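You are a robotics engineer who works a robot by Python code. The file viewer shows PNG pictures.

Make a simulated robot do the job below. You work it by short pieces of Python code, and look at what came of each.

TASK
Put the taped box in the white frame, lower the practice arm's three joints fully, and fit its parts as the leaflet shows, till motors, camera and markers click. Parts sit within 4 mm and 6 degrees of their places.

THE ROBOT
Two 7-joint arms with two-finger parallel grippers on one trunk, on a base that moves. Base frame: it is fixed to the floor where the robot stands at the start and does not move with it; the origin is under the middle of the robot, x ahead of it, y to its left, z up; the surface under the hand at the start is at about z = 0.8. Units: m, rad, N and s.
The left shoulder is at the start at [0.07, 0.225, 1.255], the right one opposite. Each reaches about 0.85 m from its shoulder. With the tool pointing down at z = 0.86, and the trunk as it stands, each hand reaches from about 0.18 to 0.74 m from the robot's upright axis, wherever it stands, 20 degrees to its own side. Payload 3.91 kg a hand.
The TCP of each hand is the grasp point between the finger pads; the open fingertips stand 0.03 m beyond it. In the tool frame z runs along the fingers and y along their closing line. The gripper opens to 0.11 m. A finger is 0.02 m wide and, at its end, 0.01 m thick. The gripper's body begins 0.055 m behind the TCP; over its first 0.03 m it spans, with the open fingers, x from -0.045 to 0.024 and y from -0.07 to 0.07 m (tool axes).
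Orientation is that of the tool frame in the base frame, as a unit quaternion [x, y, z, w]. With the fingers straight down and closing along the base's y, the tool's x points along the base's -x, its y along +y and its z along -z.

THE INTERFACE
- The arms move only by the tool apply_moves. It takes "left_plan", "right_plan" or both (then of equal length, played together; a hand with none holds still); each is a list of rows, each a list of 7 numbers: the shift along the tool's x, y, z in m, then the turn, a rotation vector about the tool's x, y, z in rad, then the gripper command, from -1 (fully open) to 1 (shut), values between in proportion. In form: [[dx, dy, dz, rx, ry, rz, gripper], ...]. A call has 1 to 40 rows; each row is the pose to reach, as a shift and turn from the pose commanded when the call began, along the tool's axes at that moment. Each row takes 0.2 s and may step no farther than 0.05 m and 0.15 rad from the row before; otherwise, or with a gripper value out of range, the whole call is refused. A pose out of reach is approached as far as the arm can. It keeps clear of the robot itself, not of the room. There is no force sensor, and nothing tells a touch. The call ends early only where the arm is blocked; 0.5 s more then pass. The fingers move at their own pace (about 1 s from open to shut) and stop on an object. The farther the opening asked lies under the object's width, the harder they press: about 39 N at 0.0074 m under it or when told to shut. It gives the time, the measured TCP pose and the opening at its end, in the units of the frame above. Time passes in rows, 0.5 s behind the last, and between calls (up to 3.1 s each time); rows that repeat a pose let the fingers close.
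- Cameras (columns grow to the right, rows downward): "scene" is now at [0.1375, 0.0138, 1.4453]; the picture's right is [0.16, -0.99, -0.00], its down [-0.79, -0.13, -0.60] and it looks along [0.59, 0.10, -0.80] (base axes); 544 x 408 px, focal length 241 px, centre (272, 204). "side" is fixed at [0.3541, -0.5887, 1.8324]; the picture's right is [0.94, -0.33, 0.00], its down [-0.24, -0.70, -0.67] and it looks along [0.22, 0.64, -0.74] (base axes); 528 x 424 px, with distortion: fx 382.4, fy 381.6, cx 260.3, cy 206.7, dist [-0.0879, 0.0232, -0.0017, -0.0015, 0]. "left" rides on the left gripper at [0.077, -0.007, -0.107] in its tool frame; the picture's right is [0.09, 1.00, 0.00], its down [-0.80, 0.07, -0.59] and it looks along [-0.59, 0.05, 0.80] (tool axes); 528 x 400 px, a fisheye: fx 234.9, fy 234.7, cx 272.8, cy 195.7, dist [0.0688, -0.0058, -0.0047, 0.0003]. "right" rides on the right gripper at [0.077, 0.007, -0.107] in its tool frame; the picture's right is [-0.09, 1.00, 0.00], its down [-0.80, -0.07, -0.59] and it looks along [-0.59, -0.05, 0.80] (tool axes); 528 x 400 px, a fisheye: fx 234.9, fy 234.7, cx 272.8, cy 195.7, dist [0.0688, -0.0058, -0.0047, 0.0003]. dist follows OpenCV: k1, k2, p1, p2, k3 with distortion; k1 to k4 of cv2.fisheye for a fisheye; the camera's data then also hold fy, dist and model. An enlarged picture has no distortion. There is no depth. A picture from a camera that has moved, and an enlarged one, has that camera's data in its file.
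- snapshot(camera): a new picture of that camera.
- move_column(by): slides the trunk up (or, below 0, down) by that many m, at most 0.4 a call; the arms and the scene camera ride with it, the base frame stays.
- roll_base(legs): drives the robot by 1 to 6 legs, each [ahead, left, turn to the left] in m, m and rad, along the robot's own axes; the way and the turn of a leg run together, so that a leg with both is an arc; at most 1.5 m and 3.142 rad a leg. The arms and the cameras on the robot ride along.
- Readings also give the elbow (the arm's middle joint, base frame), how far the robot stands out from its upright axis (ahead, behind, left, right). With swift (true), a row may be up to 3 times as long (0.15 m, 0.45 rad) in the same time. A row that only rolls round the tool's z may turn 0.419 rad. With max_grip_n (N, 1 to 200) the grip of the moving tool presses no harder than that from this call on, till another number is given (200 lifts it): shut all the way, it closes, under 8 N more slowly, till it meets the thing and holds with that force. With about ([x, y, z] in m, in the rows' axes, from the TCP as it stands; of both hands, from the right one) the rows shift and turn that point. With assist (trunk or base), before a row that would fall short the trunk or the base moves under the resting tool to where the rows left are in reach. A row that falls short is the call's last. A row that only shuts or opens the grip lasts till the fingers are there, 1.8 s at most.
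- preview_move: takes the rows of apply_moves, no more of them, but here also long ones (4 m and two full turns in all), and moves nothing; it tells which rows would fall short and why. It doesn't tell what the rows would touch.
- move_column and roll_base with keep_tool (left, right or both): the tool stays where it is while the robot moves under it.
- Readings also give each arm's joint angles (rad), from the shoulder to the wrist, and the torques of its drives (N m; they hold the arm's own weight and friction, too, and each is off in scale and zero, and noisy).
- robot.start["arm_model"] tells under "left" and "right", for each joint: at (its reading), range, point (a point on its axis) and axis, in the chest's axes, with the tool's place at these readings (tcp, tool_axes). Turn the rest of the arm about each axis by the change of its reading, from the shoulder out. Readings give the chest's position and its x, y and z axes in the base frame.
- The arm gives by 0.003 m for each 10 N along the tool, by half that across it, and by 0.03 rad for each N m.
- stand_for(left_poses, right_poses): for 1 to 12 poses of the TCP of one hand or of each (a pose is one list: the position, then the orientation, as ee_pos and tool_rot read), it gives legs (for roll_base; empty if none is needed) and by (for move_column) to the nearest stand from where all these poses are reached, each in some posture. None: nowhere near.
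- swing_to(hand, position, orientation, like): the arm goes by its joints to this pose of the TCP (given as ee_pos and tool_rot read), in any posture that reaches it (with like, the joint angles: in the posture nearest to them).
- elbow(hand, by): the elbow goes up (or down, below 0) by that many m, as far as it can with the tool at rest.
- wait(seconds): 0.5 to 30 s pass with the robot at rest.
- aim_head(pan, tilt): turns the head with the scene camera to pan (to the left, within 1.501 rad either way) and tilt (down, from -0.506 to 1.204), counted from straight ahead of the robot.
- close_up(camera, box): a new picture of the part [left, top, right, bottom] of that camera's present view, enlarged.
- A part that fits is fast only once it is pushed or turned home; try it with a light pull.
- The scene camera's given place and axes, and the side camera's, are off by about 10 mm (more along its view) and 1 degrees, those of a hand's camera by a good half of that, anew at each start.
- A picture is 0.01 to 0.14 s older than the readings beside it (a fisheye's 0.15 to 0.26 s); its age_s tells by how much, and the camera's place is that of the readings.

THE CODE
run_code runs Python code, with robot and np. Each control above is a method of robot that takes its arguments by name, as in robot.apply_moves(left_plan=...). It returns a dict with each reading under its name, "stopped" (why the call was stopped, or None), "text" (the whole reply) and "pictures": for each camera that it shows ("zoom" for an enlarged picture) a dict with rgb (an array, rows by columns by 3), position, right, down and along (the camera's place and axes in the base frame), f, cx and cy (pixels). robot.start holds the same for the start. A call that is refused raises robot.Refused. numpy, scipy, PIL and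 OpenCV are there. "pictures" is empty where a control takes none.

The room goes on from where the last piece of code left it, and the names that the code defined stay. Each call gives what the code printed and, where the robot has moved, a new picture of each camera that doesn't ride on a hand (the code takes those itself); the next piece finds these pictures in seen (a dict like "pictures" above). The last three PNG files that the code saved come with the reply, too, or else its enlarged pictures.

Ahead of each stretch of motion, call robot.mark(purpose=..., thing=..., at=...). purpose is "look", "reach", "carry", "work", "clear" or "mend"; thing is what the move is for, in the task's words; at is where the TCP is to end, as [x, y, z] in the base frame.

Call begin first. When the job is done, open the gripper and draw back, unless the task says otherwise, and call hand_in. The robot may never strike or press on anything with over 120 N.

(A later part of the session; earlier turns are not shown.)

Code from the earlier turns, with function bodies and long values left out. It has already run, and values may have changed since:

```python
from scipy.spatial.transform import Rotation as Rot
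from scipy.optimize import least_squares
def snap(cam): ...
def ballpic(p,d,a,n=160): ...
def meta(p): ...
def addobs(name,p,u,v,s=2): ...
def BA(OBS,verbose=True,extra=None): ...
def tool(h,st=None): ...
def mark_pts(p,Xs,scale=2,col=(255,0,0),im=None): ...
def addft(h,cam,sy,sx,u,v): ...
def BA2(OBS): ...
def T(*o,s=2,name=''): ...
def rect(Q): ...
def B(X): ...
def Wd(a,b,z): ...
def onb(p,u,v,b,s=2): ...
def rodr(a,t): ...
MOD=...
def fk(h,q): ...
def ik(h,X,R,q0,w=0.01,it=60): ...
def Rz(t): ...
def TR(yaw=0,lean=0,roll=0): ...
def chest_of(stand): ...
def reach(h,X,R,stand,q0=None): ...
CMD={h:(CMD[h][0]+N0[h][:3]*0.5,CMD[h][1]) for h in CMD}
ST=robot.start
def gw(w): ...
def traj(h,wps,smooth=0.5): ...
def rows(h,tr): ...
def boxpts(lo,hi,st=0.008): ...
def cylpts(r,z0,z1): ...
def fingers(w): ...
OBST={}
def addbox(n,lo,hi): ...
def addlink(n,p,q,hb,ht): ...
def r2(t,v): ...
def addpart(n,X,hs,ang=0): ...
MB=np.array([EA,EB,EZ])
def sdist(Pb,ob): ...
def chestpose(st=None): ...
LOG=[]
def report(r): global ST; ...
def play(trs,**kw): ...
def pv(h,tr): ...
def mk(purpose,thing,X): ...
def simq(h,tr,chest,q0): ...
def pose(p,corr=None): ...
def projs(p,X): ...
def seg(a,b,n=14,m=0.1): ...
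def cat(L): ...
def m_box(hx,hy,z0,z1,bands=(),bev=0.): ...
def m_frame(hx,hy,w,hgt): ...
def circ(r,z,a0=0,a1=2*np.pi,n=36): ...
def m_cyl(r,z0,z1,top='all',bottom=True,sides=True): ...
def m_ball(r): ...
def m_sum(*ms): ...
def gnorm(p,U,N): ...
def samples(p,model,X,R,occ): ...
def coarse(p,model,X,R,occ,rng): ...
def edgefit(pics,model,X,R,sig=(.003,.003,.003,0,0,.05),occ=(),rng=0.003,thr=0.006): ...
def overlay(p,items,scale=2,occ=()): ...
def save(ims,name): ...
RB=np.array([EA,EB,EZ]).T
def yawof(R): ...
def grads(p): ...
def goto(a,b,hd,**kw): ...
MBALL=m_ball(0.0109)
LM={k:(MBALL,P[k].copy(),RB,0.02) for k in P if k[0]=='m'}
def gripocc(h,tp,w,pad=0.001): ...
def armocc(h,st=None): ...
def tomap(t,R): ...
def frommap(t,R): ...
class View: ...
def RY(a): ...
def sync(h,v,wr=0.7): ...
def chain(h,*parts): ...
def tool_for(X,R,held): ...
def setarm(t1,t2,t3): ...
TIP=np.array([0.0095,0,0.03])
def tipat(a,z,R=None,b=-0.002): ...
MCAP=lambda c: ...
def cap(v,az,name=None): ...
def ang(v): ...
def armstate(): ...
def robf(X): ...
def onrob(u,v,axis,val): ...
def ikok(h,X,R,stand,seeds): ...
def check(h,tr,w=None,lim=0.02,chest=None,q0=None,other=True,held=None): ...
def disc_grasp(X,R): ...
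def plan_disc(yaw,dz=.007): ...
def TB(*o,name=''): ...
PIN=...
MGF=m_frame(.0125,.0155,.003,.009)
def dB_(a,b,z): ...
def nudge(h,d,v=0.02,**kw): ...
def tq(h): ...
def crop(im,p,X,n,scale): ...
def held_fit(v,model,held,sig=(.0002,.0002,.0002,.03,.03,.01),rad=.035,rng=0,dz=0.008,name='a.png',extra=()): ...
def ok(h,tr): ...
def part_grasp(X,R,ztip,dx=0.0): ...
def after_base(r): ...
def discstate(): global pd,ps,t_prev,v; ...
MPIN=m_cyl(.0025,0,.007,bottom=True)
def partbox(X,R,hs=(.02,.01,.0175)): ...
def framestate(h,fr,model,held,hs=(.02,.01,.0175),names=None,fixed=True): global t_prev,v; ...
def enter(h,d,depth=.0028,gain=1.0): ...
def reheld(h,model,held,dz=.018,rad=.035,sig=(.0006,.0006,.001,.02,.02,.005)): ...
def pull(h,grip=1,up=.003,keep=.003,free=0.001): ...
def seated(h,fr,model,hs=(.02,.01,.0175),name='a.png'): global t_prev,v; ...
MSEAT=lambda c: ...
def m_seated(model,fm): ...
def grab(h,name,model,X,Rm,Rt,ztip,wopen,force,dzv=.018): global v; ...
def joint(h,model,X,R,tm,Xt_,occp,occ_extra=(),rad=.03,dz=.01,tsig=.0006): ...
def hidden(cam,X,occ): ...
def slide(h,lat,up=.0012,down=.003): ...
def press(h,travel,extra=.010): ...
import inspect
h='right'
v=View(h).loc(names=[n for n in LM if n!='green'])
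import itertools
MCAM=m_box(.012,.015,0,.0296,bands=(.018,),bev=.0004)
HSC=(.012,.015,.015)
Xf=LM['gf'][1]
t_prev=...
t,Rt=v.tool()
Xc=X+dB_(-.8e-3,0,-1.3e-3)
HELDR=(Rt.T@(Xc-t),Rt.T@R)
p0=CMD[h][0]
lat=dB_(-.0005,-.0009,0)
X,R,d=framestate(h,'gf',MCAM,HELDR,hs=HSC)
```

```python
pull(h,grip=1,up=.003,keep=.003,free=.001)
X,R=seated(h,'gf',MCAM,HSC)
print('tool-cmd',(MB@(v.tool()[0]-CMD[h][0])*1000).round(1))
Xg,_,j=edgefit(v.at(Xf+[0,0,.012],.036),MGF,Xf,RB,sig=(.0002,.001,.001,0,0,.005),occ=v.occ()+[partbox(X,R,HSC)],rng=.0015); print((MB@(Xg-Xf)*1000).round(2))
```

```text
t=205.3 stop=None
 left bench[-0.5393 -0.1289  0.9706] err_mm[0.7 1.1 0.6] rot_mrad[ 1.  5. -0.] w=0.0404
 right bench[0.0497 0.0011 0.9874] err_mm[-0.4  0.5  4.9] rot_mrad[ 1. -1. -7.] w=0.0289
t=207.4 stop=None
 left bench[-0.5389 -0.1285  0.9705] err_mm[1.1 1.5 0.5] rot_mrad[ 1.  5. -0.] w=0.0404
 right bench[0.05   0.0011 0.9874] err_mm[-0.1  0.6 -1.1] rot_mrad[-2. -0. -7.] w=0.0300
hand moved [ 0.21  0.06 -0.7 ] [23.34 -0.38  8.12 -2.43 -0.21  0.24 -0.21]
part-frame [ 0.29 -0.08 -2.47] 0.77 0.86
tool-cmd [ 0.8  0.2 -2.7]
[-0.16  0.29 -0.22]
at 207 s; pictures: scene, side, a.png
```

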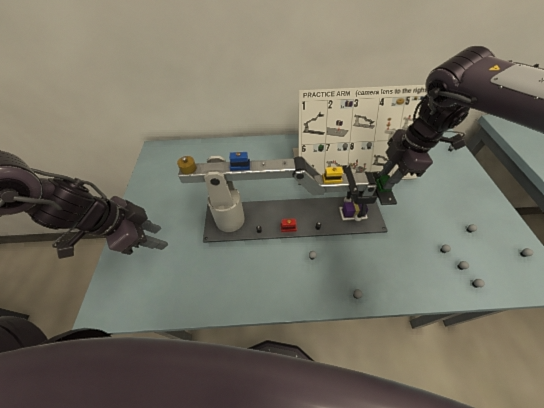

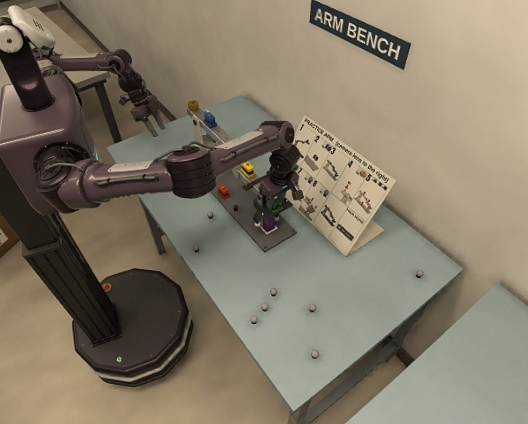

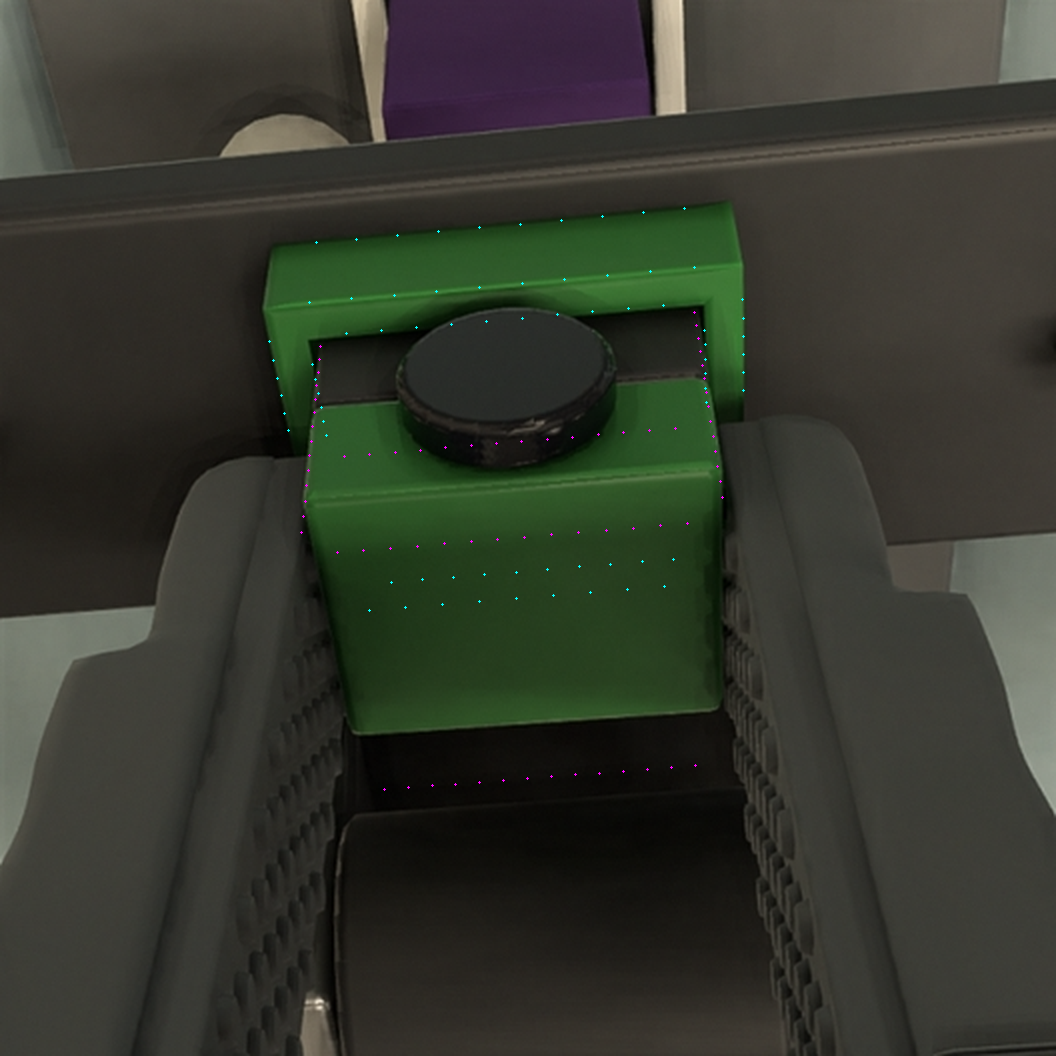

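```python
def gfeat(h,st):
    at,pt,ax,tcp,Rt,_=MOD[h]; q=np.array(st[h+'_joint angles']); c,Rc=chestpose(st); gv=Rc.T@np.array([0,0,1.])
    R=np.eye(3); Rs=[]
    for i in range(7): R=R@rodr(ax[i],q[i]-at[i]); Rs.append(R)
    t,_,ps,zs=fk(h,q); A=np.zeros((7,21))
    for j in range(7):
        for i in range(j,7): A[j,3*i:3*i+3]=np.cross(gv,zs[j])@Rs[i]
    J=np.array([np.cross(zs[j],t-ps[j]) for j in range(7)])@Rc.T@MB.T
    return A,J,np.array(st[h+'_joint torques'])
GM={}
def gfit(h):
    D=[gfeat(h,s) for s in LOG]; A=np.array([d[0] for d in D]); T=np.array([d[2] for d in D])
    def f(x): return np.r_[(((A@x[:21])*x[21:28]+x[28:])-T).ravel()/.4,(x[21:28]-1)/.05,x[28:]/.5,x[:21]/20]
    s=least_squares(f,np.r_[np.zeros(21),np.ones(7),np.zeros(7)],loss='soft_l1'); s=least_squares(f,s.x,loss='cauchy'); GM[h]=s.x
    print(h,'MAD',np.median(np.abs((A@s.x[:21])*s.x[21:28]+s.x[28:]-T),0).round(2))
def force(h,st=None):
    A,J,T=gfeat(h,st or ST); x=GM[h]; r=(T-x[28:])/x[21:28]-A@x[:21]; w=1/np.array([.6,.6,.4,.4,.2,.2,.15])
    return np.linalg.lstsq(J*w[:,None],r*w,rcond=None)[0].round(1)
gfit('right'); gfit('left')
for s in LOG[-48:]: print(round(s['clock'],1),force('right',s),round(s['right_grip_width'],4),B(np.array(s['right_ee_pos'])))
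```

```text
right MAD [0.48 0.34 0.28 0.31 0.08 0.05 0.04]
left MAD [0.21 0.29 0.14 0.18 0.04 0.05 0.02]
110.0 [ 1.1  0.1 -0.2] 0.0391 [-0.209  -0.0492  0.863 ]
111.4 [-0.2 -2.5 -1.7] 0.0391 [-0.2113 -0.0501  0.8561]
112.8 [ -3.1   1.8 -17.2] 0.0391 [-0.2104 -0.0492  0.8553]
113.9 [ 1.  -1.4  2.6] 0.0391 [-0.2103 -0.0491  0.8553]
115.5 [-0.9  1.7 -1.3] 0.0396 [-0.2097 -0.0487  0.859 ]
117.0 [-0.3  0.7 -1. ] 0.0393 [-0.2107 -0.049   0.8677]
118.7 [-0.5  0.9 -0.2] 0.0393 [-0.2105 -0.0498  0.8611]
120.1 [ 0.1 -1.9  1. ] 0.0393 [-0.2101 -0.0497  0.8573]
121.9 [ -5.    7.5 -31.2] 0.0393 [-0.2102 -0.0504  0.8556]
123.1 [-3.4  3.7 -8.2] 0.0393 [-0.2102 -0.0503  0.8556]
125.3 [-0.5 -0.8  4.4] 0.0399 [-0.2109 -0.0495  0.8575]
130.8 [-0.4  0.1 -0.3] 0.0601 [ 0.1014 -0.1621  0.8757]
133.6 [-0.3 -0.4  1.7] 0.0395 [ 0.1005 -0.1644  0.8464]
139.4 [-0.4 -0.2  2.1] 0.0395 [-0.3308 -0.0072  1.1028]
140.7 [ 0.1 -0.7 -3.2] 0.0395 [-0.3297 -0.0061  1.0982]
142.5 [-0.5  0.1  0.3] 0.0395 [-0.3299 -0.0056  1.0978]
144.3 [ -0.9   2.5 -22.4] 0.0395 [-0.3305 -0.0051  1.0908]
145.3 [-0.5 -0.8 -7. ] 0.0395 [-0.3304 -0.0051  1.0908]
147.7 [-1.2  1.2  3.4] 0.0399 [-0.3304 -0.0039  1.0921]
154.5 [-0.6 -1.   0.8] 0.04 [ 0.3876 -0.0679  0.8749]
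156.8 [-0.2 -0.7  0.7] 0.0191 [ 0.388  -0.0671  0.8458]
162.5 [ 0.6 -0.3  0.8] 0.0191 [-0.0953  0.0018  1.0388]
163.9 [-0.2 -0.2  0.8] 0.0191 [-0.0941  0.0004  1.0314]
165.8 [ -1.1   5.  -21.2] 0.0191 [-0.0941  0.0001  1.0254]
166.7 [ 1.9  2.6 -6.5] 0.0191 [-0.0941  0.0001  1.0254]
169.2 [-1.2 -0.3  0.1] 0.0203 [-0.0952  0.001   1.0291]
171.1 [ 0.1 -0.1 -0.1] 0.0195 [-0.0938  0.0014  1.0353]
172.1 [0.5 0.2 0.6] 0.0195 [-0.0948  0.0015  1.0389]
173.4 [-1.7 -0.   0.3] 0.0195 [-0.0942  0.0004  1.0363]
174.5 [-0.5  1.1 -0.9] 0.0195 [-0.0945  0.0003  1.0329]
176.5 [ -3.1   8.  -31. ] 0.0195 [-0.0945  0.0003  1.0273]
177.7 [ 0.7  2.4 -7.2] 0.0195 [-0.0945  0.0003  1.0273]
180.1 [0.6 3.5 4.4] 0.0202 [-0.0938 -0.0001  1.0283]
181.3 [-0.1 -0.6  1.5] 0.0198 [-0.0954 -0.0002  1.0322]
183.3 [0.7 0.  0.8] 0.0191 [-0.0936  0.0004  1.0405]
184.7 [-0.8 -0.4 -0.3] 0.0191 [-0.0929  0.0005  1.0331]
186.7 [ -4.3   5.6 -29. ] 0.0191 [-0.0938  0.0007  1.0286]
187.9 [-2.3  0.2 -6. ] 0.0191 [-0.0938  0.0007  1.0286]
190.0 [-0.   1.9  5.7] 0.0201 [-0.0941  0.0009  1.0285]
191.0 [ 0.3  0.3 -0.7] 0.0437 [-0.0946  0.0014  1.0324]
194.5 [ 0.3 -0.4 -0.3] 0.0499 [ 0.1453 -0.0524  0.8702]
196.9 [ 0.1 -0.3 -0.5] 0.0289 [ 0.1445 -0.0526  0.8472]
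199.8 [0.4 0.3 0.2] 0.0289 [ 0.0507 -0.0006  1.    ]
200.9 [-0.1  0.3 -0.1] 0.0289 [0.0504 0.0018 0.9974]
202.2 [0.2 0.3 0.4] 0.0289 [ 0.0503 -0.0011  0.9952]
204.3 [ -2.4   2.6 -24.5] 0.0289 [0.0496 0.0011 0.9874]
205.3 [-0.1  0.9 -7.4] 0.0289 [0.0497 0.0011 0.9874]
207.4 [ 0.6 -1.6  4.1] 0.03 [0.05   0.0011 0.9874]
at 207 s; pictures: none, as the robot has not moved
```

```python
Xc=Xf-[0,0,.009]
LM['grnp']=(m_seated(MCAM,MGF),Xc,RB,.03); LM.pop('gf'); cb=B(Xc); addbox('grnp',cb+[-.012,-.015,0],cb+[.017,.015,.03])
BZ=.0158; BT=np.array([.001,0,.021])
FOOT={k:PIN[k] for k in('ua','ub','cn','cf','hn','hf')}; FOOT['p1']=LM['p1'][1]; FOOT['p2']=LM['p2'][1]
print({k:B(x) for k,x in FOOT.items()})
def mpose(Xball,R,bt=BT): return Xball-R@bt
def qfor(h,X,R,q0=None):
    c,Rc=chestpose(); q=np.array(ST[h+'_joint angles']) if q0 is None else q0; p0,R0=CMD[h]
    from scipy.spatial.transform import Slerp
    sl=Slerp([0,1],Rot.from_matrix(np.array([R0,R])))
    for s in np.linspace(0,1,15): q,e=ik(h,Rc.T@(p0+(X-p0)*s-c),Rc.T@sl(s).as_matrix(),q)
    return q,e
for k,opts in dict(ub=[(15,20),(40,20)],ua=[(15,20),(45,20),(70,20)],p1=[(10,32),(25,35)],p2=[(0,32),(15,32),(0,25)]).items():
    for yw,ln in opts:
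        R=TR(yw,ln); X=mpose(FOOT[k]+[0,0,BZ],R); q,e=qfor('right',X,R); print(k,yw,ln,end=' ')
        check('right',[(X+[0,0,.012],R,gw(.032)),(X,R,gw(.032))],q0=q,other=True)
print(MOD['right'][5])
```

```text
{'ua': array([-0.2749,  0.001 ,  1.044 ]), 'ub': array([-0.225,  0.001,  1.044]), 'cn': array([-0.0504, -0.0393,  0.9787]), 'cf': array([-0.0503,  0.0411,  0.9783]), 'hn': array([ 0.0495, -0.0473,  0.9388]), 'hf': array([0.0496, 0.0486, 0.9388]), 'p1': array([-0.2997, -0.0443,  0.8288]), 'p2': array([-0.1199, -0.0446,  0.829 ])}
ub 15 20 right 2 rows; ik err 0.0002 q [ 1.79  0.19 -1.61  1.49 -1.35 -0.04  2.39] {'fing-upper': (0.0028, 1), 'fing-kink': (0.0084, 1), 'fing-pin-0.225': (0.0123, 1), 'fing-pin-0.275': (0.0183, 1)}
ub 40 20 right 2 rows; ik err 0.0002 q [ 1.79  0.26 -1.63  1.48 -1.25  0.1   1.91] {'fing-upper': (0.0028, 1), 'fing-kink': (0.0108, 1), 'fing-pin-0.225': (0.0112, 1), 'fing-pin-0.275': (0.0184, 1)}
ua 15 20 right 2 rows; ik err 0.0002 q [ 1.79  0.05 -1.6   1.39 -1.36 -0.04  2.44] {'fing-upper': (0.0027, 1), 'fing-bframe': (0.0022, 1), 'fing-pin-0.275': (0.0122, 1), 'fing-bluep': (0.0026, 1), 'fing-pin-0.225': (0.0191, 1)}
ua 45 20 right 2 rows; ik err 0.0002 q [ 1.79  0.13 -1.62  1.39 -1.25  0.12  1.87] {'fing-upper': (0.0027, 1), 'fing-bframe': (0.0029, 1), 'fing-pin-0.275': (0.011, 1), 'fing-bluep': (0.0065, 1)}
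ua 70 20 right 2 rows; ik err 0.0002 q [ 1.8   0.12 -1.67  1.28 -1.22  0.33  1.38] {'fing-upper': (0.0027, 1), 'fing-bframe': (0.011, 1), 'fing-pin-0.275': (0.0114, 1), 'fing-bluep': (0.0159, 0)}
p1 10 32 right 2 rows; ik err 0.0 q [ 1.24  0.1  -1.74  1.53 -0.96 -0.76  2.38] {'fing-pedestal': (0.0125, 1), 'fing-post-0.3': (0.0064, 1)}
p1 25 35 right 2 rows; ik err 0.0 q [ 1.23  0.23 -1.77  1.62 -0.72 -0.68  1.98] {'fing-pedestal': (0.0139, 1), 'fing-post-0.3': (0.0049, 1)}
p2 0 32 right 2 rows; ik err 0.0 q [ 1.28  0.59 -1.77  1.78 -0.84 -0.73  2.3 ] {'fing-post-0.12': (0.0079, 1)}
p2 15 32 right 2 rows; ik err 0.0 q [ 1.29  0.68 -1.79  1.8  -0.69 -0.57  1.94] {'body-bar': (0.0184, 0), 'fing-post-0.12': (0.006, 1)}
p2 0 25 right 2 rows; ik err 0.0 q [ 1.34  0.53 -1.77  1.7  -0.98 -0.58  2.38] {'body-kink': (0.0114, 0), 'body-fore': (0.0184, 0), 'fing-post-0.12': (0.0079, 1)}
[[-1.1519  2.9671]
 [-0.4014  2.5656]
 [-2.5656  2.5656]
 [ 0.0349  2.5133]
 [-1.4661  1.4661]
 [-2.0071  2.0071]
 [-3.002   3.002 ]]
at 207 s; pictures: none, as the robot has not moved
```

```python
p0=CMD[h][0]; Rm_=TR(65,20); Xb=LM['m3'][1]; g=mpose(Xb,Rm_); print(B(Xb))
tr0=chain(h,gw(.044))
trm=chain(h,gw(.044),[(p0+dB_(.004,0,.03),None,None,.12),(Wd(.13,-.06,1.02),TR(80,14),None,.22),(g+dB_(-.005,.005,.09),Rm_,gw(.040),.22),(g+[0,0,.022],None,None,.12)])
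check(h,trm,w=.04); t_=ok(h,trm); print(t_)
if t_.startswith('every'):
    mk('clear','camera',p0+dB_(.004,0,.03)); play({h:tr0},max_grip_n=20)
    mk('reach','marker',g); play({h:trm[1:]})
    v=View(h).loc(names=[n for n in LM if n!='m3']); sync(h,v,.2)
    p=v.at(Xb-[0,0,.004],.03)
    X,R,i=edgefit(p,MBALL,Xb,RB,sig=(.002,.002,.0003,0,0,0),occ=v.occ(),rng=.003); print(B(X),i)
    MFOOT=m_cyl(.0075,-BZ,-BZ+.006,top=None)
    save(overlay(p,[(MBALL,X,RB),(MFOOT,X,RB)],2,occ=v.occ()),'a.png')
    vs=View('scene').loc(verbose=False); print(cap(vs,(-.1896,1.029)),cap(vs,(0,.9656)))
    q_=vs.at(Xc+[0,0,.015],.05); Xs,Rs,i=edgefit(q_,LM['grnp'][0],Xc,RB,sig=(.001,.001,.002,0,0,0),rng=.002); print('green',(MB@(Xs-Xc)*1000).round(1),i['inl']); save(overlay(q_,[(LM['grnp'][0],Xc,RB)],1),'b.png')
```

```text
[ 0.2306 -0.1384  0.8158]
right 14 rows; ik err 0.0002 q [ 1.57  1.08 -2.12  1.21 -0.9   0.51  0.45] {'fing-fore': (0.0164, 0), 'fing-hand': (0.0195, 0), 'fing-camplate': (0.0095, 0), 'fing-grnp': (0.0054, 2), 'fing-m3': (0.0067, 13)}
every row is in reach
t=208.4 stop=None
 left bench[-0.5388 -0.1286  0.9703] err_mm[1.2 1.4 0.3] rot_mrad[ 1.  5. -0.] w=0.0404
 right bench[ 0.0517 -0.0002  0.989 ] err_mm[ 1.6 -0.7  0.5] rot_mrad[-1. -0.  3.] w=0.0440
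t=211.5 stop=None
 left bench[-0.5373 -0.1298  0.9714] err_mm[2.7 0.2 1.4] rot_mrad[ 2.  4. -0.] w=0.0404
 right bench[ 0.2393 -0.1414  0.8582] err_mm[ 3.  -0.4  0.4] rot_mrad[-3.  4. -1.] w=0.0401
right loc [-0.42  0.14  0.34] [-0.1  0.6 -0.6] {'m4': 0.02, 'm5': 0.01, 'm6': 0.01}
sync right [ 1.75 -0.41  0.37] [-3.2  5.4 -1.2]
[ 0.2307 -0.1384  0.8157] {'inl': 0.97, 'n': 64, 'sd': array([0.06, 0.22, 0.23, 0.  , 0.  , 0.  ])}
(array([-0.1901,  1.0292]), 0.81) (array([-0.0002,  0.9654]), 0.58)
green [ 0.  -0.1 -0.1] 0.99
at 212 s; pictures: scene, side, a.png, b.png
```

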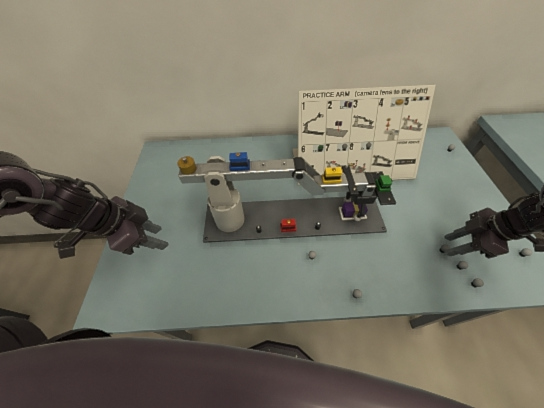

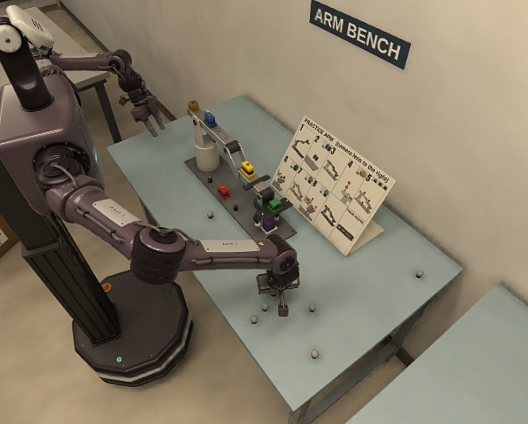

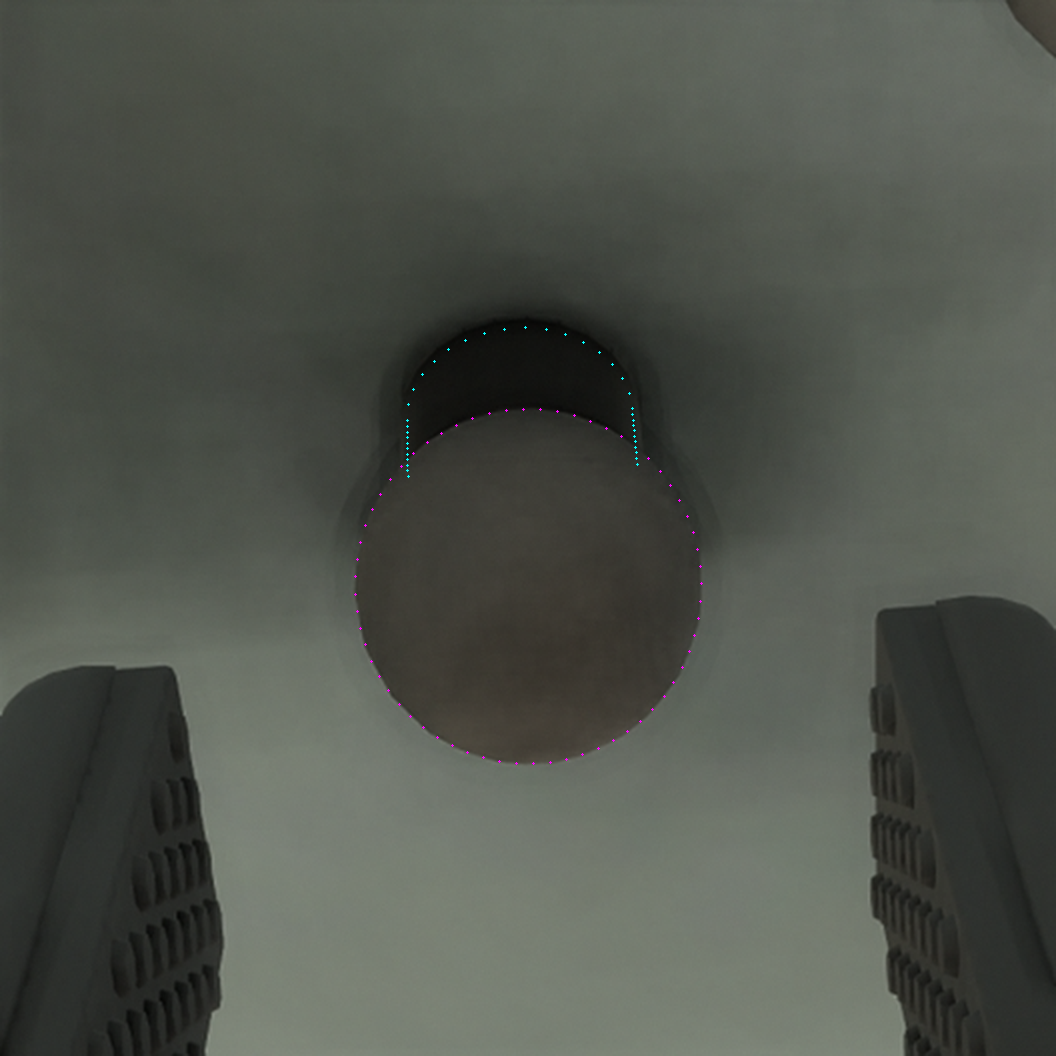

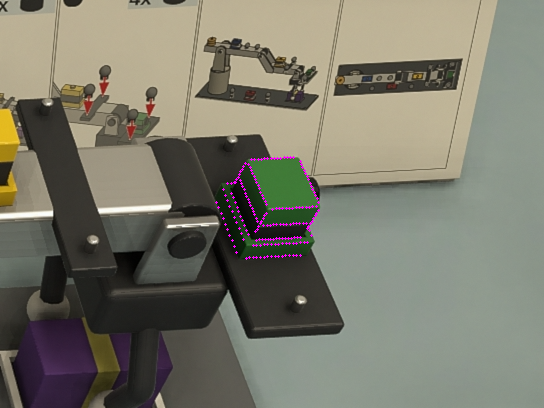

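```python
for rf,bz in itertools.product((.0077,.008,.0082),(.0156,.016,.0164)):
    _,_,i=edgefit(p,m_cyl(rf,-bz,-bz+.005,top=None),X,RB,sig=(0,0,0,0,0,0),occ=v.occ(),rng=0); print(rf,bz,i['inl'],end='; ')
BT=np.array([.001,.0002,.021])
def balloff(h,Xb,names=None):
    global v
    v=View(h).loc(names=names,verbose=False); p=v.at(Xb-[0,0,.004],.03)
    X,_,i=edgefit(p,MBALL,Xb,RB,sig=(.002,.002,.0003,0,0,0),occ=v.occ(),rng=.002); t,Rt=v.tool()
    print('ball in tool',(Rt.T@(X-t)*1000).round(2),'vs map',(MB@(X-Xb)*1000).round(2),i['inl'],'tip z',round(B(t+Rt@TIP)[2],4)); return X,p
g=mpose(X,Rm_,BT); Xb=X
play({h:chain(h,[(g+[0,0,.008],Rm_,gw(.031),.05),(g,None,None,.03)])})
X,p=balloff(h,Xb,[n for n in LM if n!='m3']); save(overlay(p,[(MBALL,X,RB)],2,occ=v.occ()),'a.png')
```

```text
0.0077 0.0156 0.37; 0.0077 0.016 0.58; 0.0077 0.0164 0.76; 0.008 0.0156 0.55; 0.008 0.016 0.71; 0.008 0.0164 0.58; 0.0082 0.0156 0.95; 0.0082 0.016 0.79; 0.0082 0.0164 0.53; t=213.1 stop=None
 left bench[-0.5373 -0.1297  0.9713] err_mm[2.7 0.3 1.3] rot_mrad[ 2.  4. -0.] w=0.0404
 right bench[ 0.2362 -0.1406  0.8358] err_mm[-0.2  0.2 -0. ] rot_mrad[ 3.  7. -4.] w=0.0312
ball in tool [ 1.35  0.09 20.98] vs map [-0.   -0.02  0.07] 0.98 tip z 0.8045
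at 213 s; pictures: scene, side, a.png
```

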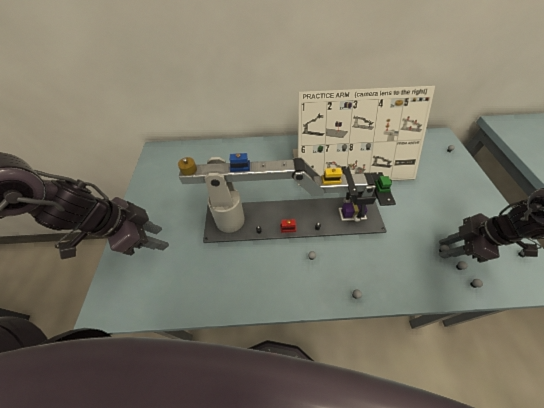

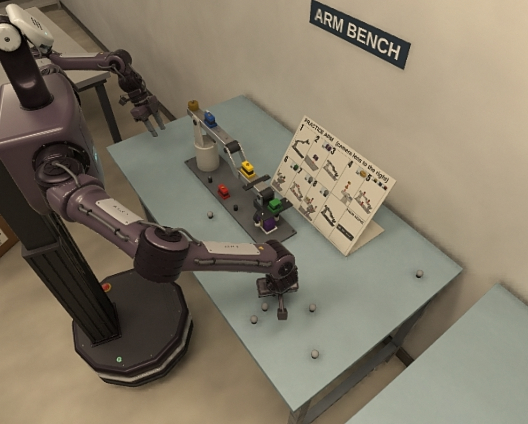

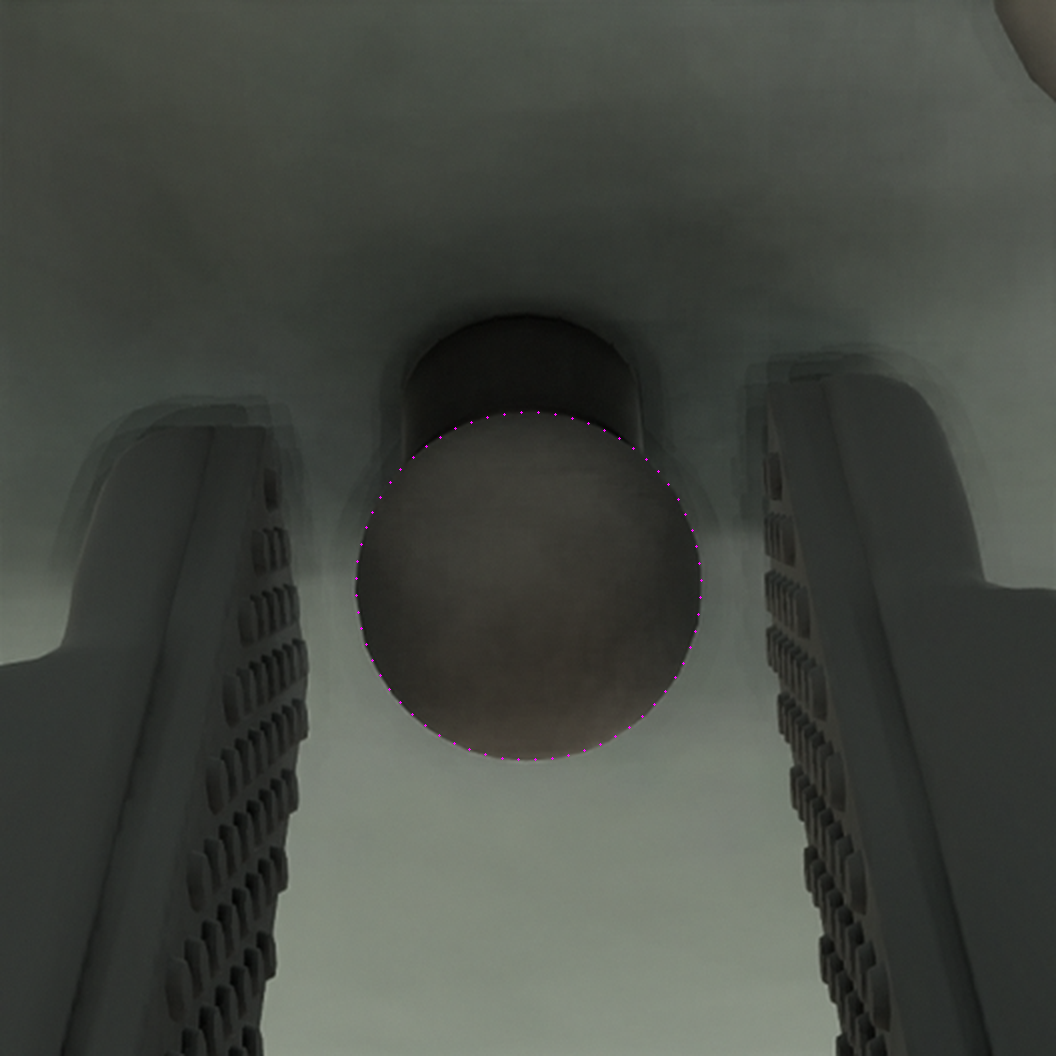

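```python
best=max((edgefit(p,m_cyl(rf,-bz,-bz+.005,top=None),X,RB,sig=(0,0,0,0,0,0),occ=v.occ(),rng=0)[2]['inl'],rf,bz) for rf in(.0077,.0078,.0079,.008,.0081,.0082) for bz in(.0154,.0156,.0158,.016,.0162)); print(best)
MFOOT=m_cyl(best[1],-best[2],-best[2]+.005,top=None); MMK=m_sum(MBALL,MFOOT)
X0,R0,i=edgefit(p,MMK,X,RB,sig=(.001,.001,.0002,.1,.1,0),occ=v.occ(),rng=0); print('tilt before',np.degrees(RB.T@R0[:,2])[:2].round(2),i)
play({h:chain(h,1.0)},max_grip_n=60)
LM.pop('m3'); OBST.pop('m3')
v=View(h).loc(verbose=False); p=v.at(X-[0,0,.004],.03)
X2,R2,i=edgefit(p,MMK,X,RB,sig=(.001,.001,.0002,.1,.1,0),occ=v.occ(),rng=0); t,Rt=v.tool()
print('moved',(MB@(X2-X)*1000).round(2),'tilt',np.degrees(RB.T@R2[:,2])[:2].round(2),i,'in tool',(Rt.T@(X2-t)*1000).round(2))
save(overlay(p,[(MMK,X2,R2)],2,occ=v.occ()),'a.png')
```

```text
(0.92, 0.0078, 0.0162)
tilt before [-0.36  0.94] {'inl': 0.97, 'n': 102, 'sd': array([ 0.06,  0.19,  0.16, 14.44,  6.29,  0.  ])}
t=213.9 stop=None
 left bench[-0.5373 -0.1298  0.9714] err_mm[2.7 0.2 1.4] rot_mrad[ 2.  4. -0.] w=0.0404
 right bench[ 0.2352 -0.1403  0.8368] err_mm[-1.2  0.5  1. ] rot_mrad[ 2. -0. -2.] w=0.0195
moved [-0.1  -0.37  0.05] tilt [-0.11  1.3 ] {'inl': 0.94, 'n': 77, 'sd': array([ 0.1 ,  0.21,  0.17, 14.7 ,  8.45,  0.  ])} in tool [ 1.31 -0.11 20.77]
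at 214 s; pictures: scene, side, a.png
```

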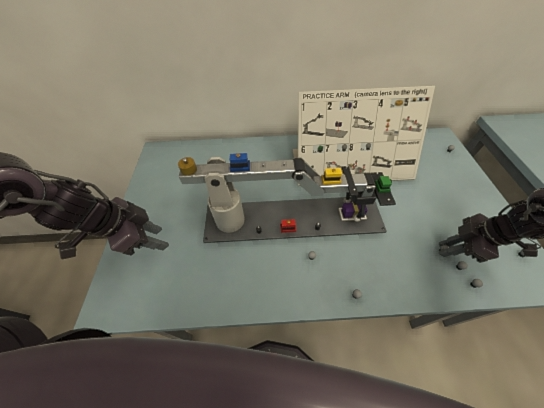

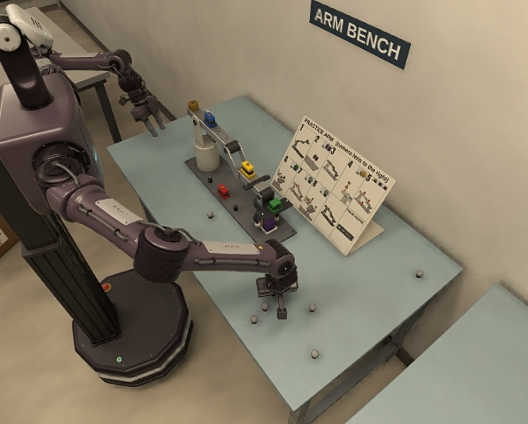

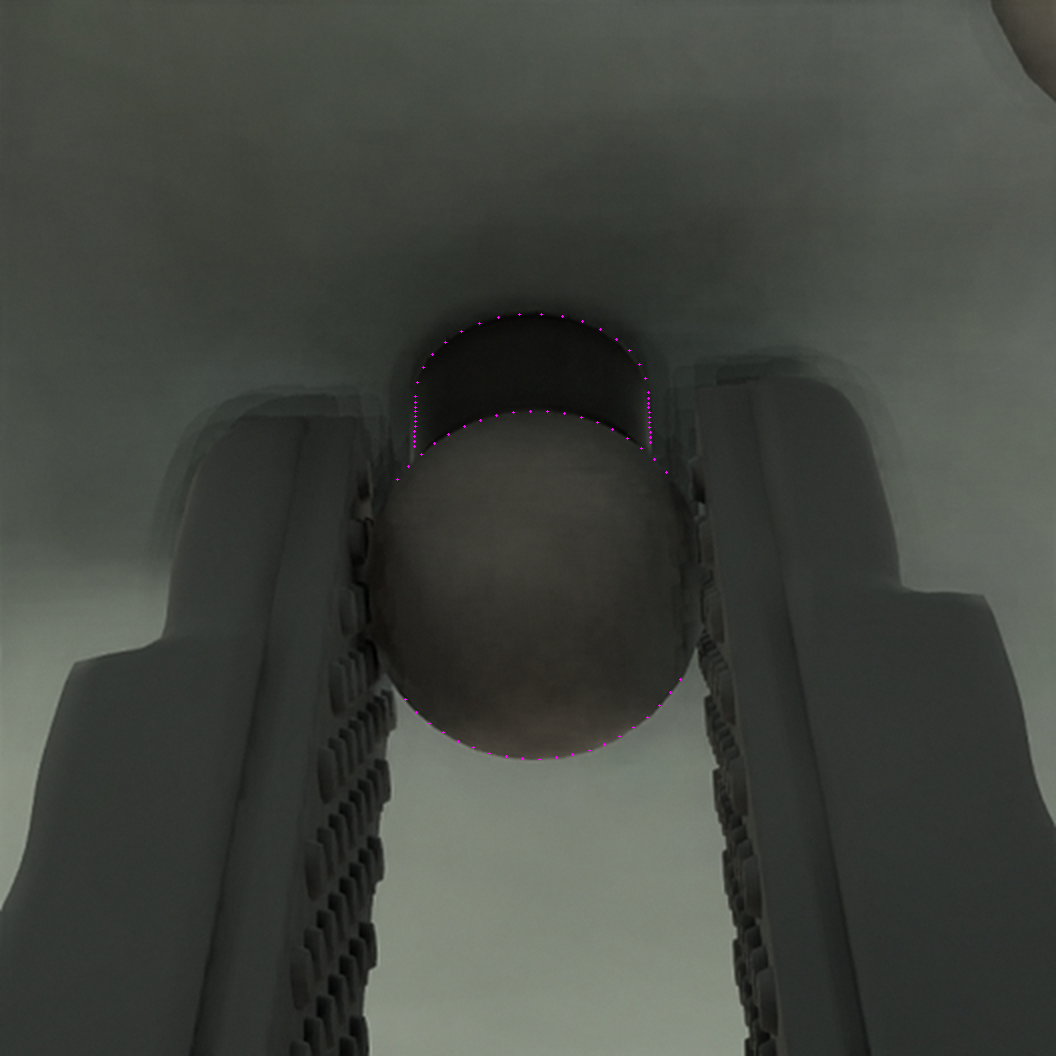

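```python
BZ=.016; MFOOT=m_cyl(.0079,-BZ,-BZ+.005,top=None); MMK=m_sum(MBALL,MFOOT)
sync(h,v,.2); HM=(Rt.T@(X2-t),Rt.T@RB)
def mpts(H): return np.array([H[0]+H[1]@np.array([r*np.cos(a),r*np.sin(a),z]) for r,z in((.008,-BZ),(.011,0),(0,.011)) for a in np.arange(0,6.28,.785)])
def mtool(Xball,yaw,H):
    "tool pose with the marker upright, turned so that the tool's yaw is yaw"
    R0=RB@H[1].T; x=MB@R0[:,0]; cur=np.degrees(np.arctan2(x[0],-x[1])); R=Rz(np.radians(yaw-cur))@R0
    return Xball-R@H[0],R
tp,Rp=mtool(FOOT['ua']+[0,0,BZ+.010],68,HM); print(np.degrees(Rot.from_matrix(Rp@TR(68,20).T).as_rotvec()))
p0=CMD[h][0]
tr=chain(h,[(p0+[0,0,.045],None,None,.15),(Wd(.06,-.13,1.03),None,None,.23),(tp+dB_(.10,-.05,.035),Rp,None,.23),(tp+dB_(.012,-.006,.025),None,None,.16),(tp+[0,0,.012],None,None,.06),(tp,None,None,.03)])
check(h,tr,w=.02,held=mpts(HM)); print(ok(h,tr)); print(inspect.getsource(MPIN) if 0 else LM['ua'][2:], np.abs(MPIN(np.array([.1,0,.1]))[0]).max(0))
```

```text
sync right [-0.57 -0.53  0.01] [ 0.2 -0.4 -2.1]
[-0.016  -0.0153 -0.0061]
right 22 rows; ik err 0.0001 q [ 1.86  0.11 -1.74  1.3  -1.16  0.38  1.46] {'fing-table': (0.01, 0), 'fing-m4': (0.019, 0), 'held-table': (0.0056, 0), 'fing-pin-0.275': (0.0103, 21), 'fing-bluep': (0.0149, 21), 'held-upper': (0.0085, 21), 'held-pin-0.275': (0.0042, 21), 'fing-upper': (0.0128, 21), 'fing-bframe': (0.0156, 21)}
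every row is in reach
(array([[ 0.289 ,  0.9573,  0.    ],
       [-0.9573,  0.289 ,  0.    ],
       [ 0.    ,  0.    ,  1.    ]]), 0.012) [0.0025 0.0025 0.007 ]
at 214 s; pictures: scene, side
```

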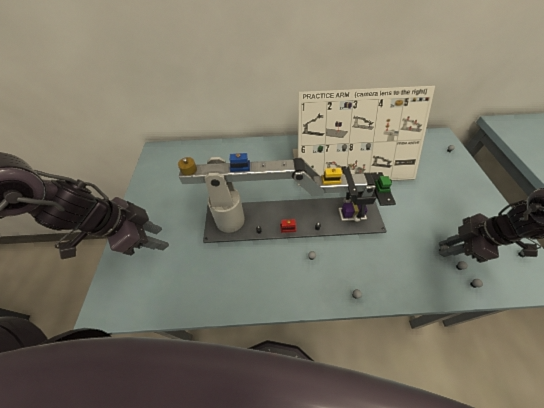

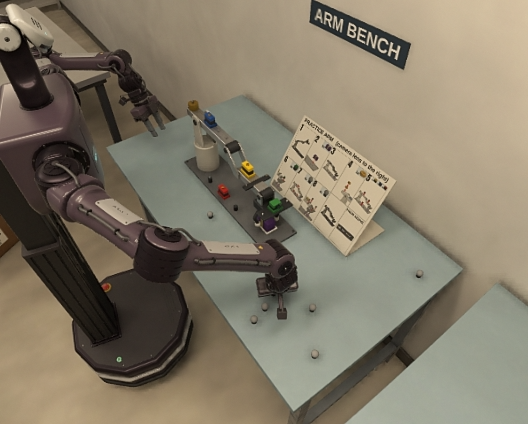

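```python
def mocc(X,R):
    L=[(X+R@np.array([0,0,-BZ+.004]),np.array([.0076,.0032,.0042]),R@Rz(a)) for a in(0,.785,1.571,2.356)]
    L+=[(X,np.array([.0068,.0068,.0068]),R@Rz(a)) for a in(0,.785)]; return L
def mstate(h,pin,H,fixed=True,usepin=True,tilt=.03):
    global v,t_prev,MV
    pm,Xp,_,_=LM[pin]; v=View(h).loc(names=[n for n in LM if n!=pin]); t,Rt=v.tool()
    print('moved',(MB@(t-t_prev)*1000).round(2),'tool-cmd',(MB@(t-CMD[h][0])*1000).round(1),'F',force(h)); t_prev=t
    X0=t+Rt@H[0]; p=v.at(Xp+[0,0,.016],.03)
    X,R,i=edgefit(p,MMK,X0,Rt@H[1],sig=(.0003,.0003,.0003,tilt,tilt,0),occ=v.occ(),rng=0)
    Xq=Xp; j=dict(inl=0,n=0)
    if usepin:
        try: Xq,_,j=edgefit(p,pm,Xp,RB,sig=(.0005,.0005,.0001,0,0,0),occ=v.occ()+mocc(X,R),rng=0)
        except Exception as e: print('no pin fit')
    ft=X+R@np.array([0,0,-BZ])
    print('slip',(MB@(X-X0)*1000).round(2),'tilt',np.degrees(RB.T@R[:,2])[:2].round(1),i['inl'],'pin seen-map',(MB@(Xq-Xp)*1000).round(2),j['inl'],j['n'])
    print('HAND foot-pinbase(map)',(MB@(ft-Xp)*1000).round(2),' ball',(MB@(X-Xp-[0,0,BZ])*1000).round(2))
    save(overlay(p,[(MMK,X,R),(pm,Xq,RB)],2,occ=v.occ()),'a.png'); MV=dict(X=X,R=R,Xq=Xq,p=p)
    if fixed:
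        g=gripocc(h,(t,Rt),ST[h+'_grip_width']); ims=[]; MV['pics']=[]
        for cam in('scene','side'):
            w=View(cam)
            if cam=='scene': w.loc(verbose=False)
            q_=w.at(Xp+[0,0,.014],.025); MV['pics'].append(q_)
            ims.append(crop(overlay(q_,[(MMK,X,R),(pm,Xp,RB)],3,occ=g),q_,Xp+[0,0,.014],260,3))
        save(ims,'b.png')
    return X,R,ft-Xp
tp,Rp=mtool(FOOT['ua']+[0,0,BZ+.012],68,HM)
tr=chain(h,[(p0+[0,0,.045],None,None,.15),(Wd(.06,-.13,1.03),None,None,.23),(tp+dB_(.10,-.05,.035),Rp,None,.23),(tp+dB_(.012,-.006,.025),None,None,.16),(tp+[0,0,.012],None,None,.06),(tp,None,None,.03)])
mk('carry','marker',tp-[0,0,.012]); play({h:tr}); t_prev=tp
X,R,d=mstate(h,'ua',HM)
```

```text
t=219.2 stop=None
 left bench[-0.5401 -0.1288  0.9713] err_mm[-0.1  1.2  1.3] rot_mrad[ 1.  5. -0.] w=0.0404
 right bench[-0.2689 -0.0016  1.0906] err_mm[ 0.6 -0.3 -1.3] rot_mrad[5. 2. 2.] w=0.0192
right loc [0.32 0.94 0.41] [ 0.3 -0.9 -0. ] {'p1': 0.02, 'ub': 0.04}
moved [ 0.68  0.71 -0.73] tool-cmd [ 0.7  0.7 -0.7] F [ 0.7 -0.8  0.7]
slip [-0.02 -0.   -0.01] tilt [-0.1  0.4] 1.0 pin seen-map [-0.41 -0.07  0.01] 0.88 24
HAND foot-pinbase(map) [ 0.64  0.66 11.27]  ball [ 0.62  0.76 11.27]
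at 219 s; pictures: scene, side, a.png, b.png
```

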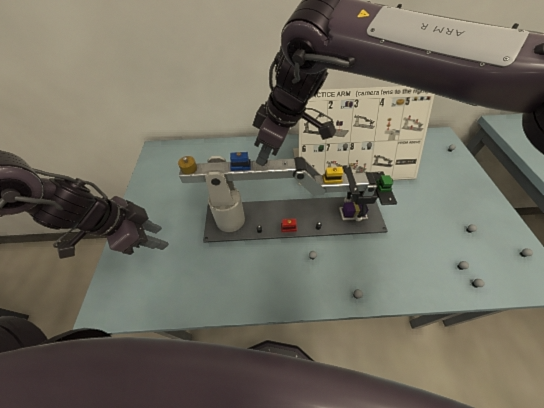

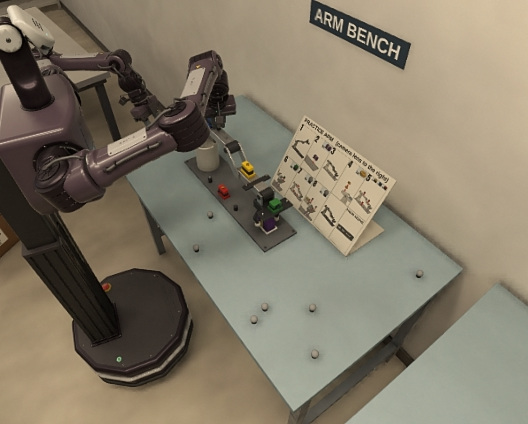

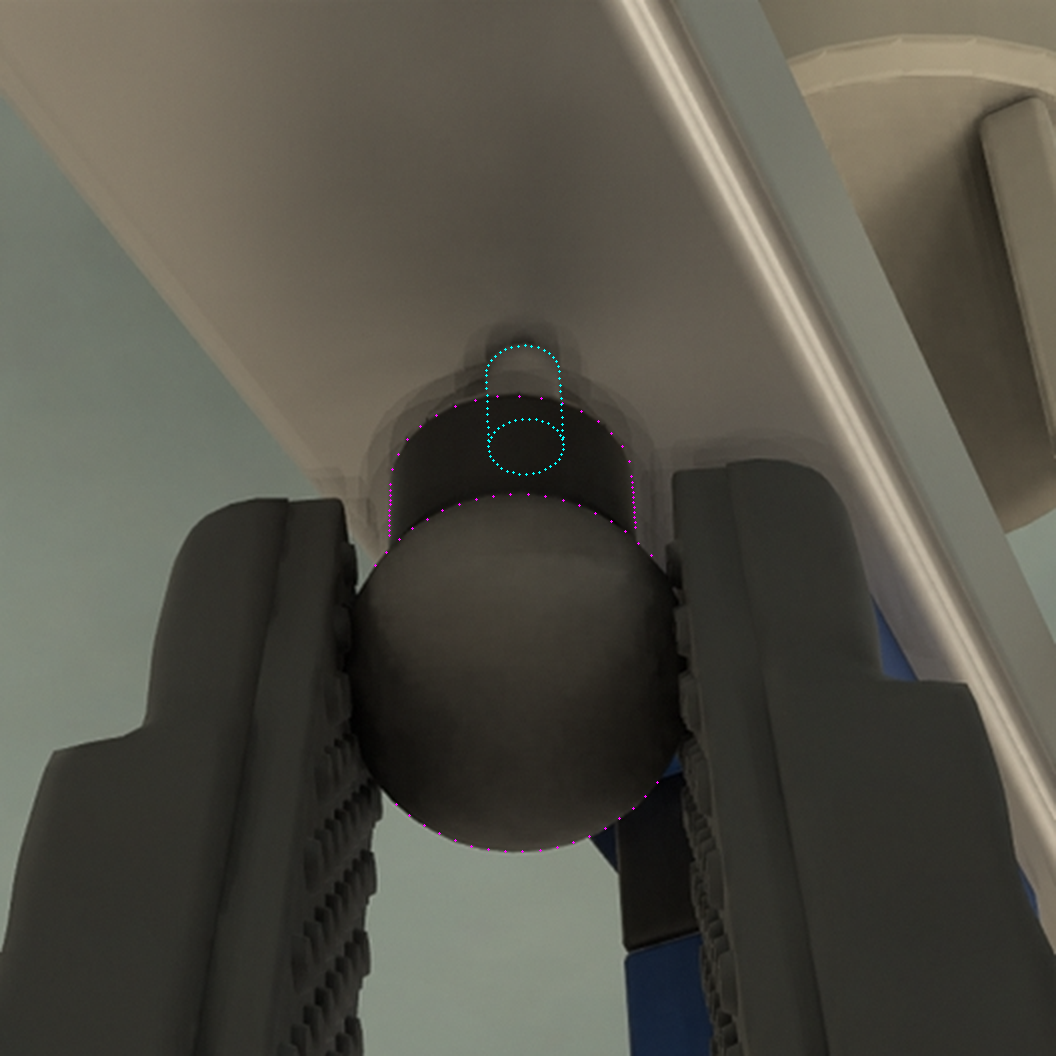

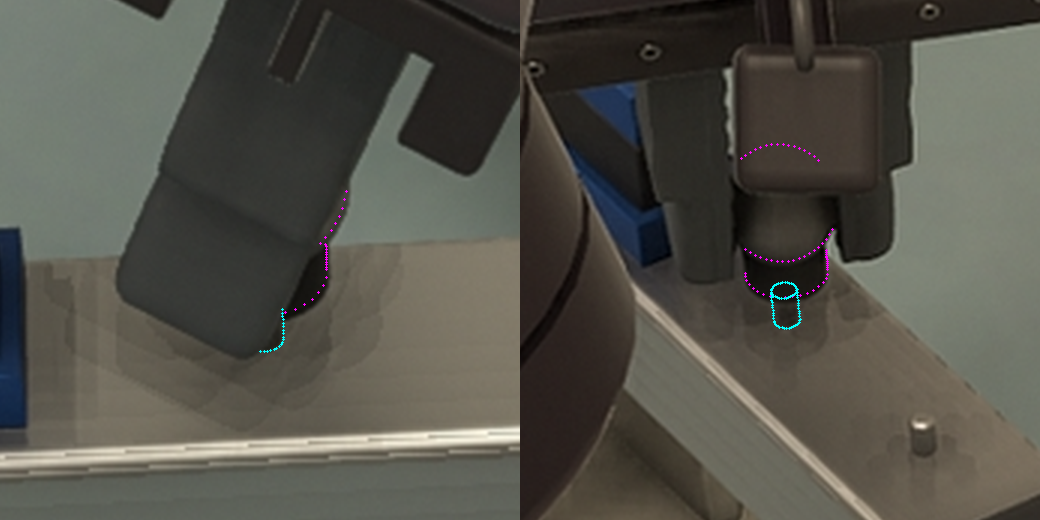

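```python
nudge(h,(-.0007,-.0006,-.0034),.012)
X,R,d=mstate(h,'ua',HM)
```

```text
t=220.3 stop=None
 left bench[-0.5402 -0.1288  0.9713] err_mm[-0.2  1.2  1.3] rot_mrad[ 1.  5. -0.] w=0.0404
 right bench[-0.2705 -0.0025  1.0881] err_mm[-0.3 -0.6 -0.4] rot_mrad[5. 2. 2.] w=0.0192
right loc [1.36 1.69 0.59] [-0.2 -1.6 -0.2] {'p1': 0.04, 'ub': 0.09}
moved [-0.38 -1.   -2.79] tool-cmd [ 1.   0.3 -0.1] F [-0.  -0.6 -0.4]
slip [-0.02  0.01 -0.02] tilt [0.  0.1] 1.0 pin seen-map [-0.06  0.37  0.01] 0.76 17
HAND foot-pinbase(map) [ 0.25 -0.28  8.47]  ball [ 0.25 -0.24  8.47]
at 220 s; pictures: scene, side, a.png, b.png
```

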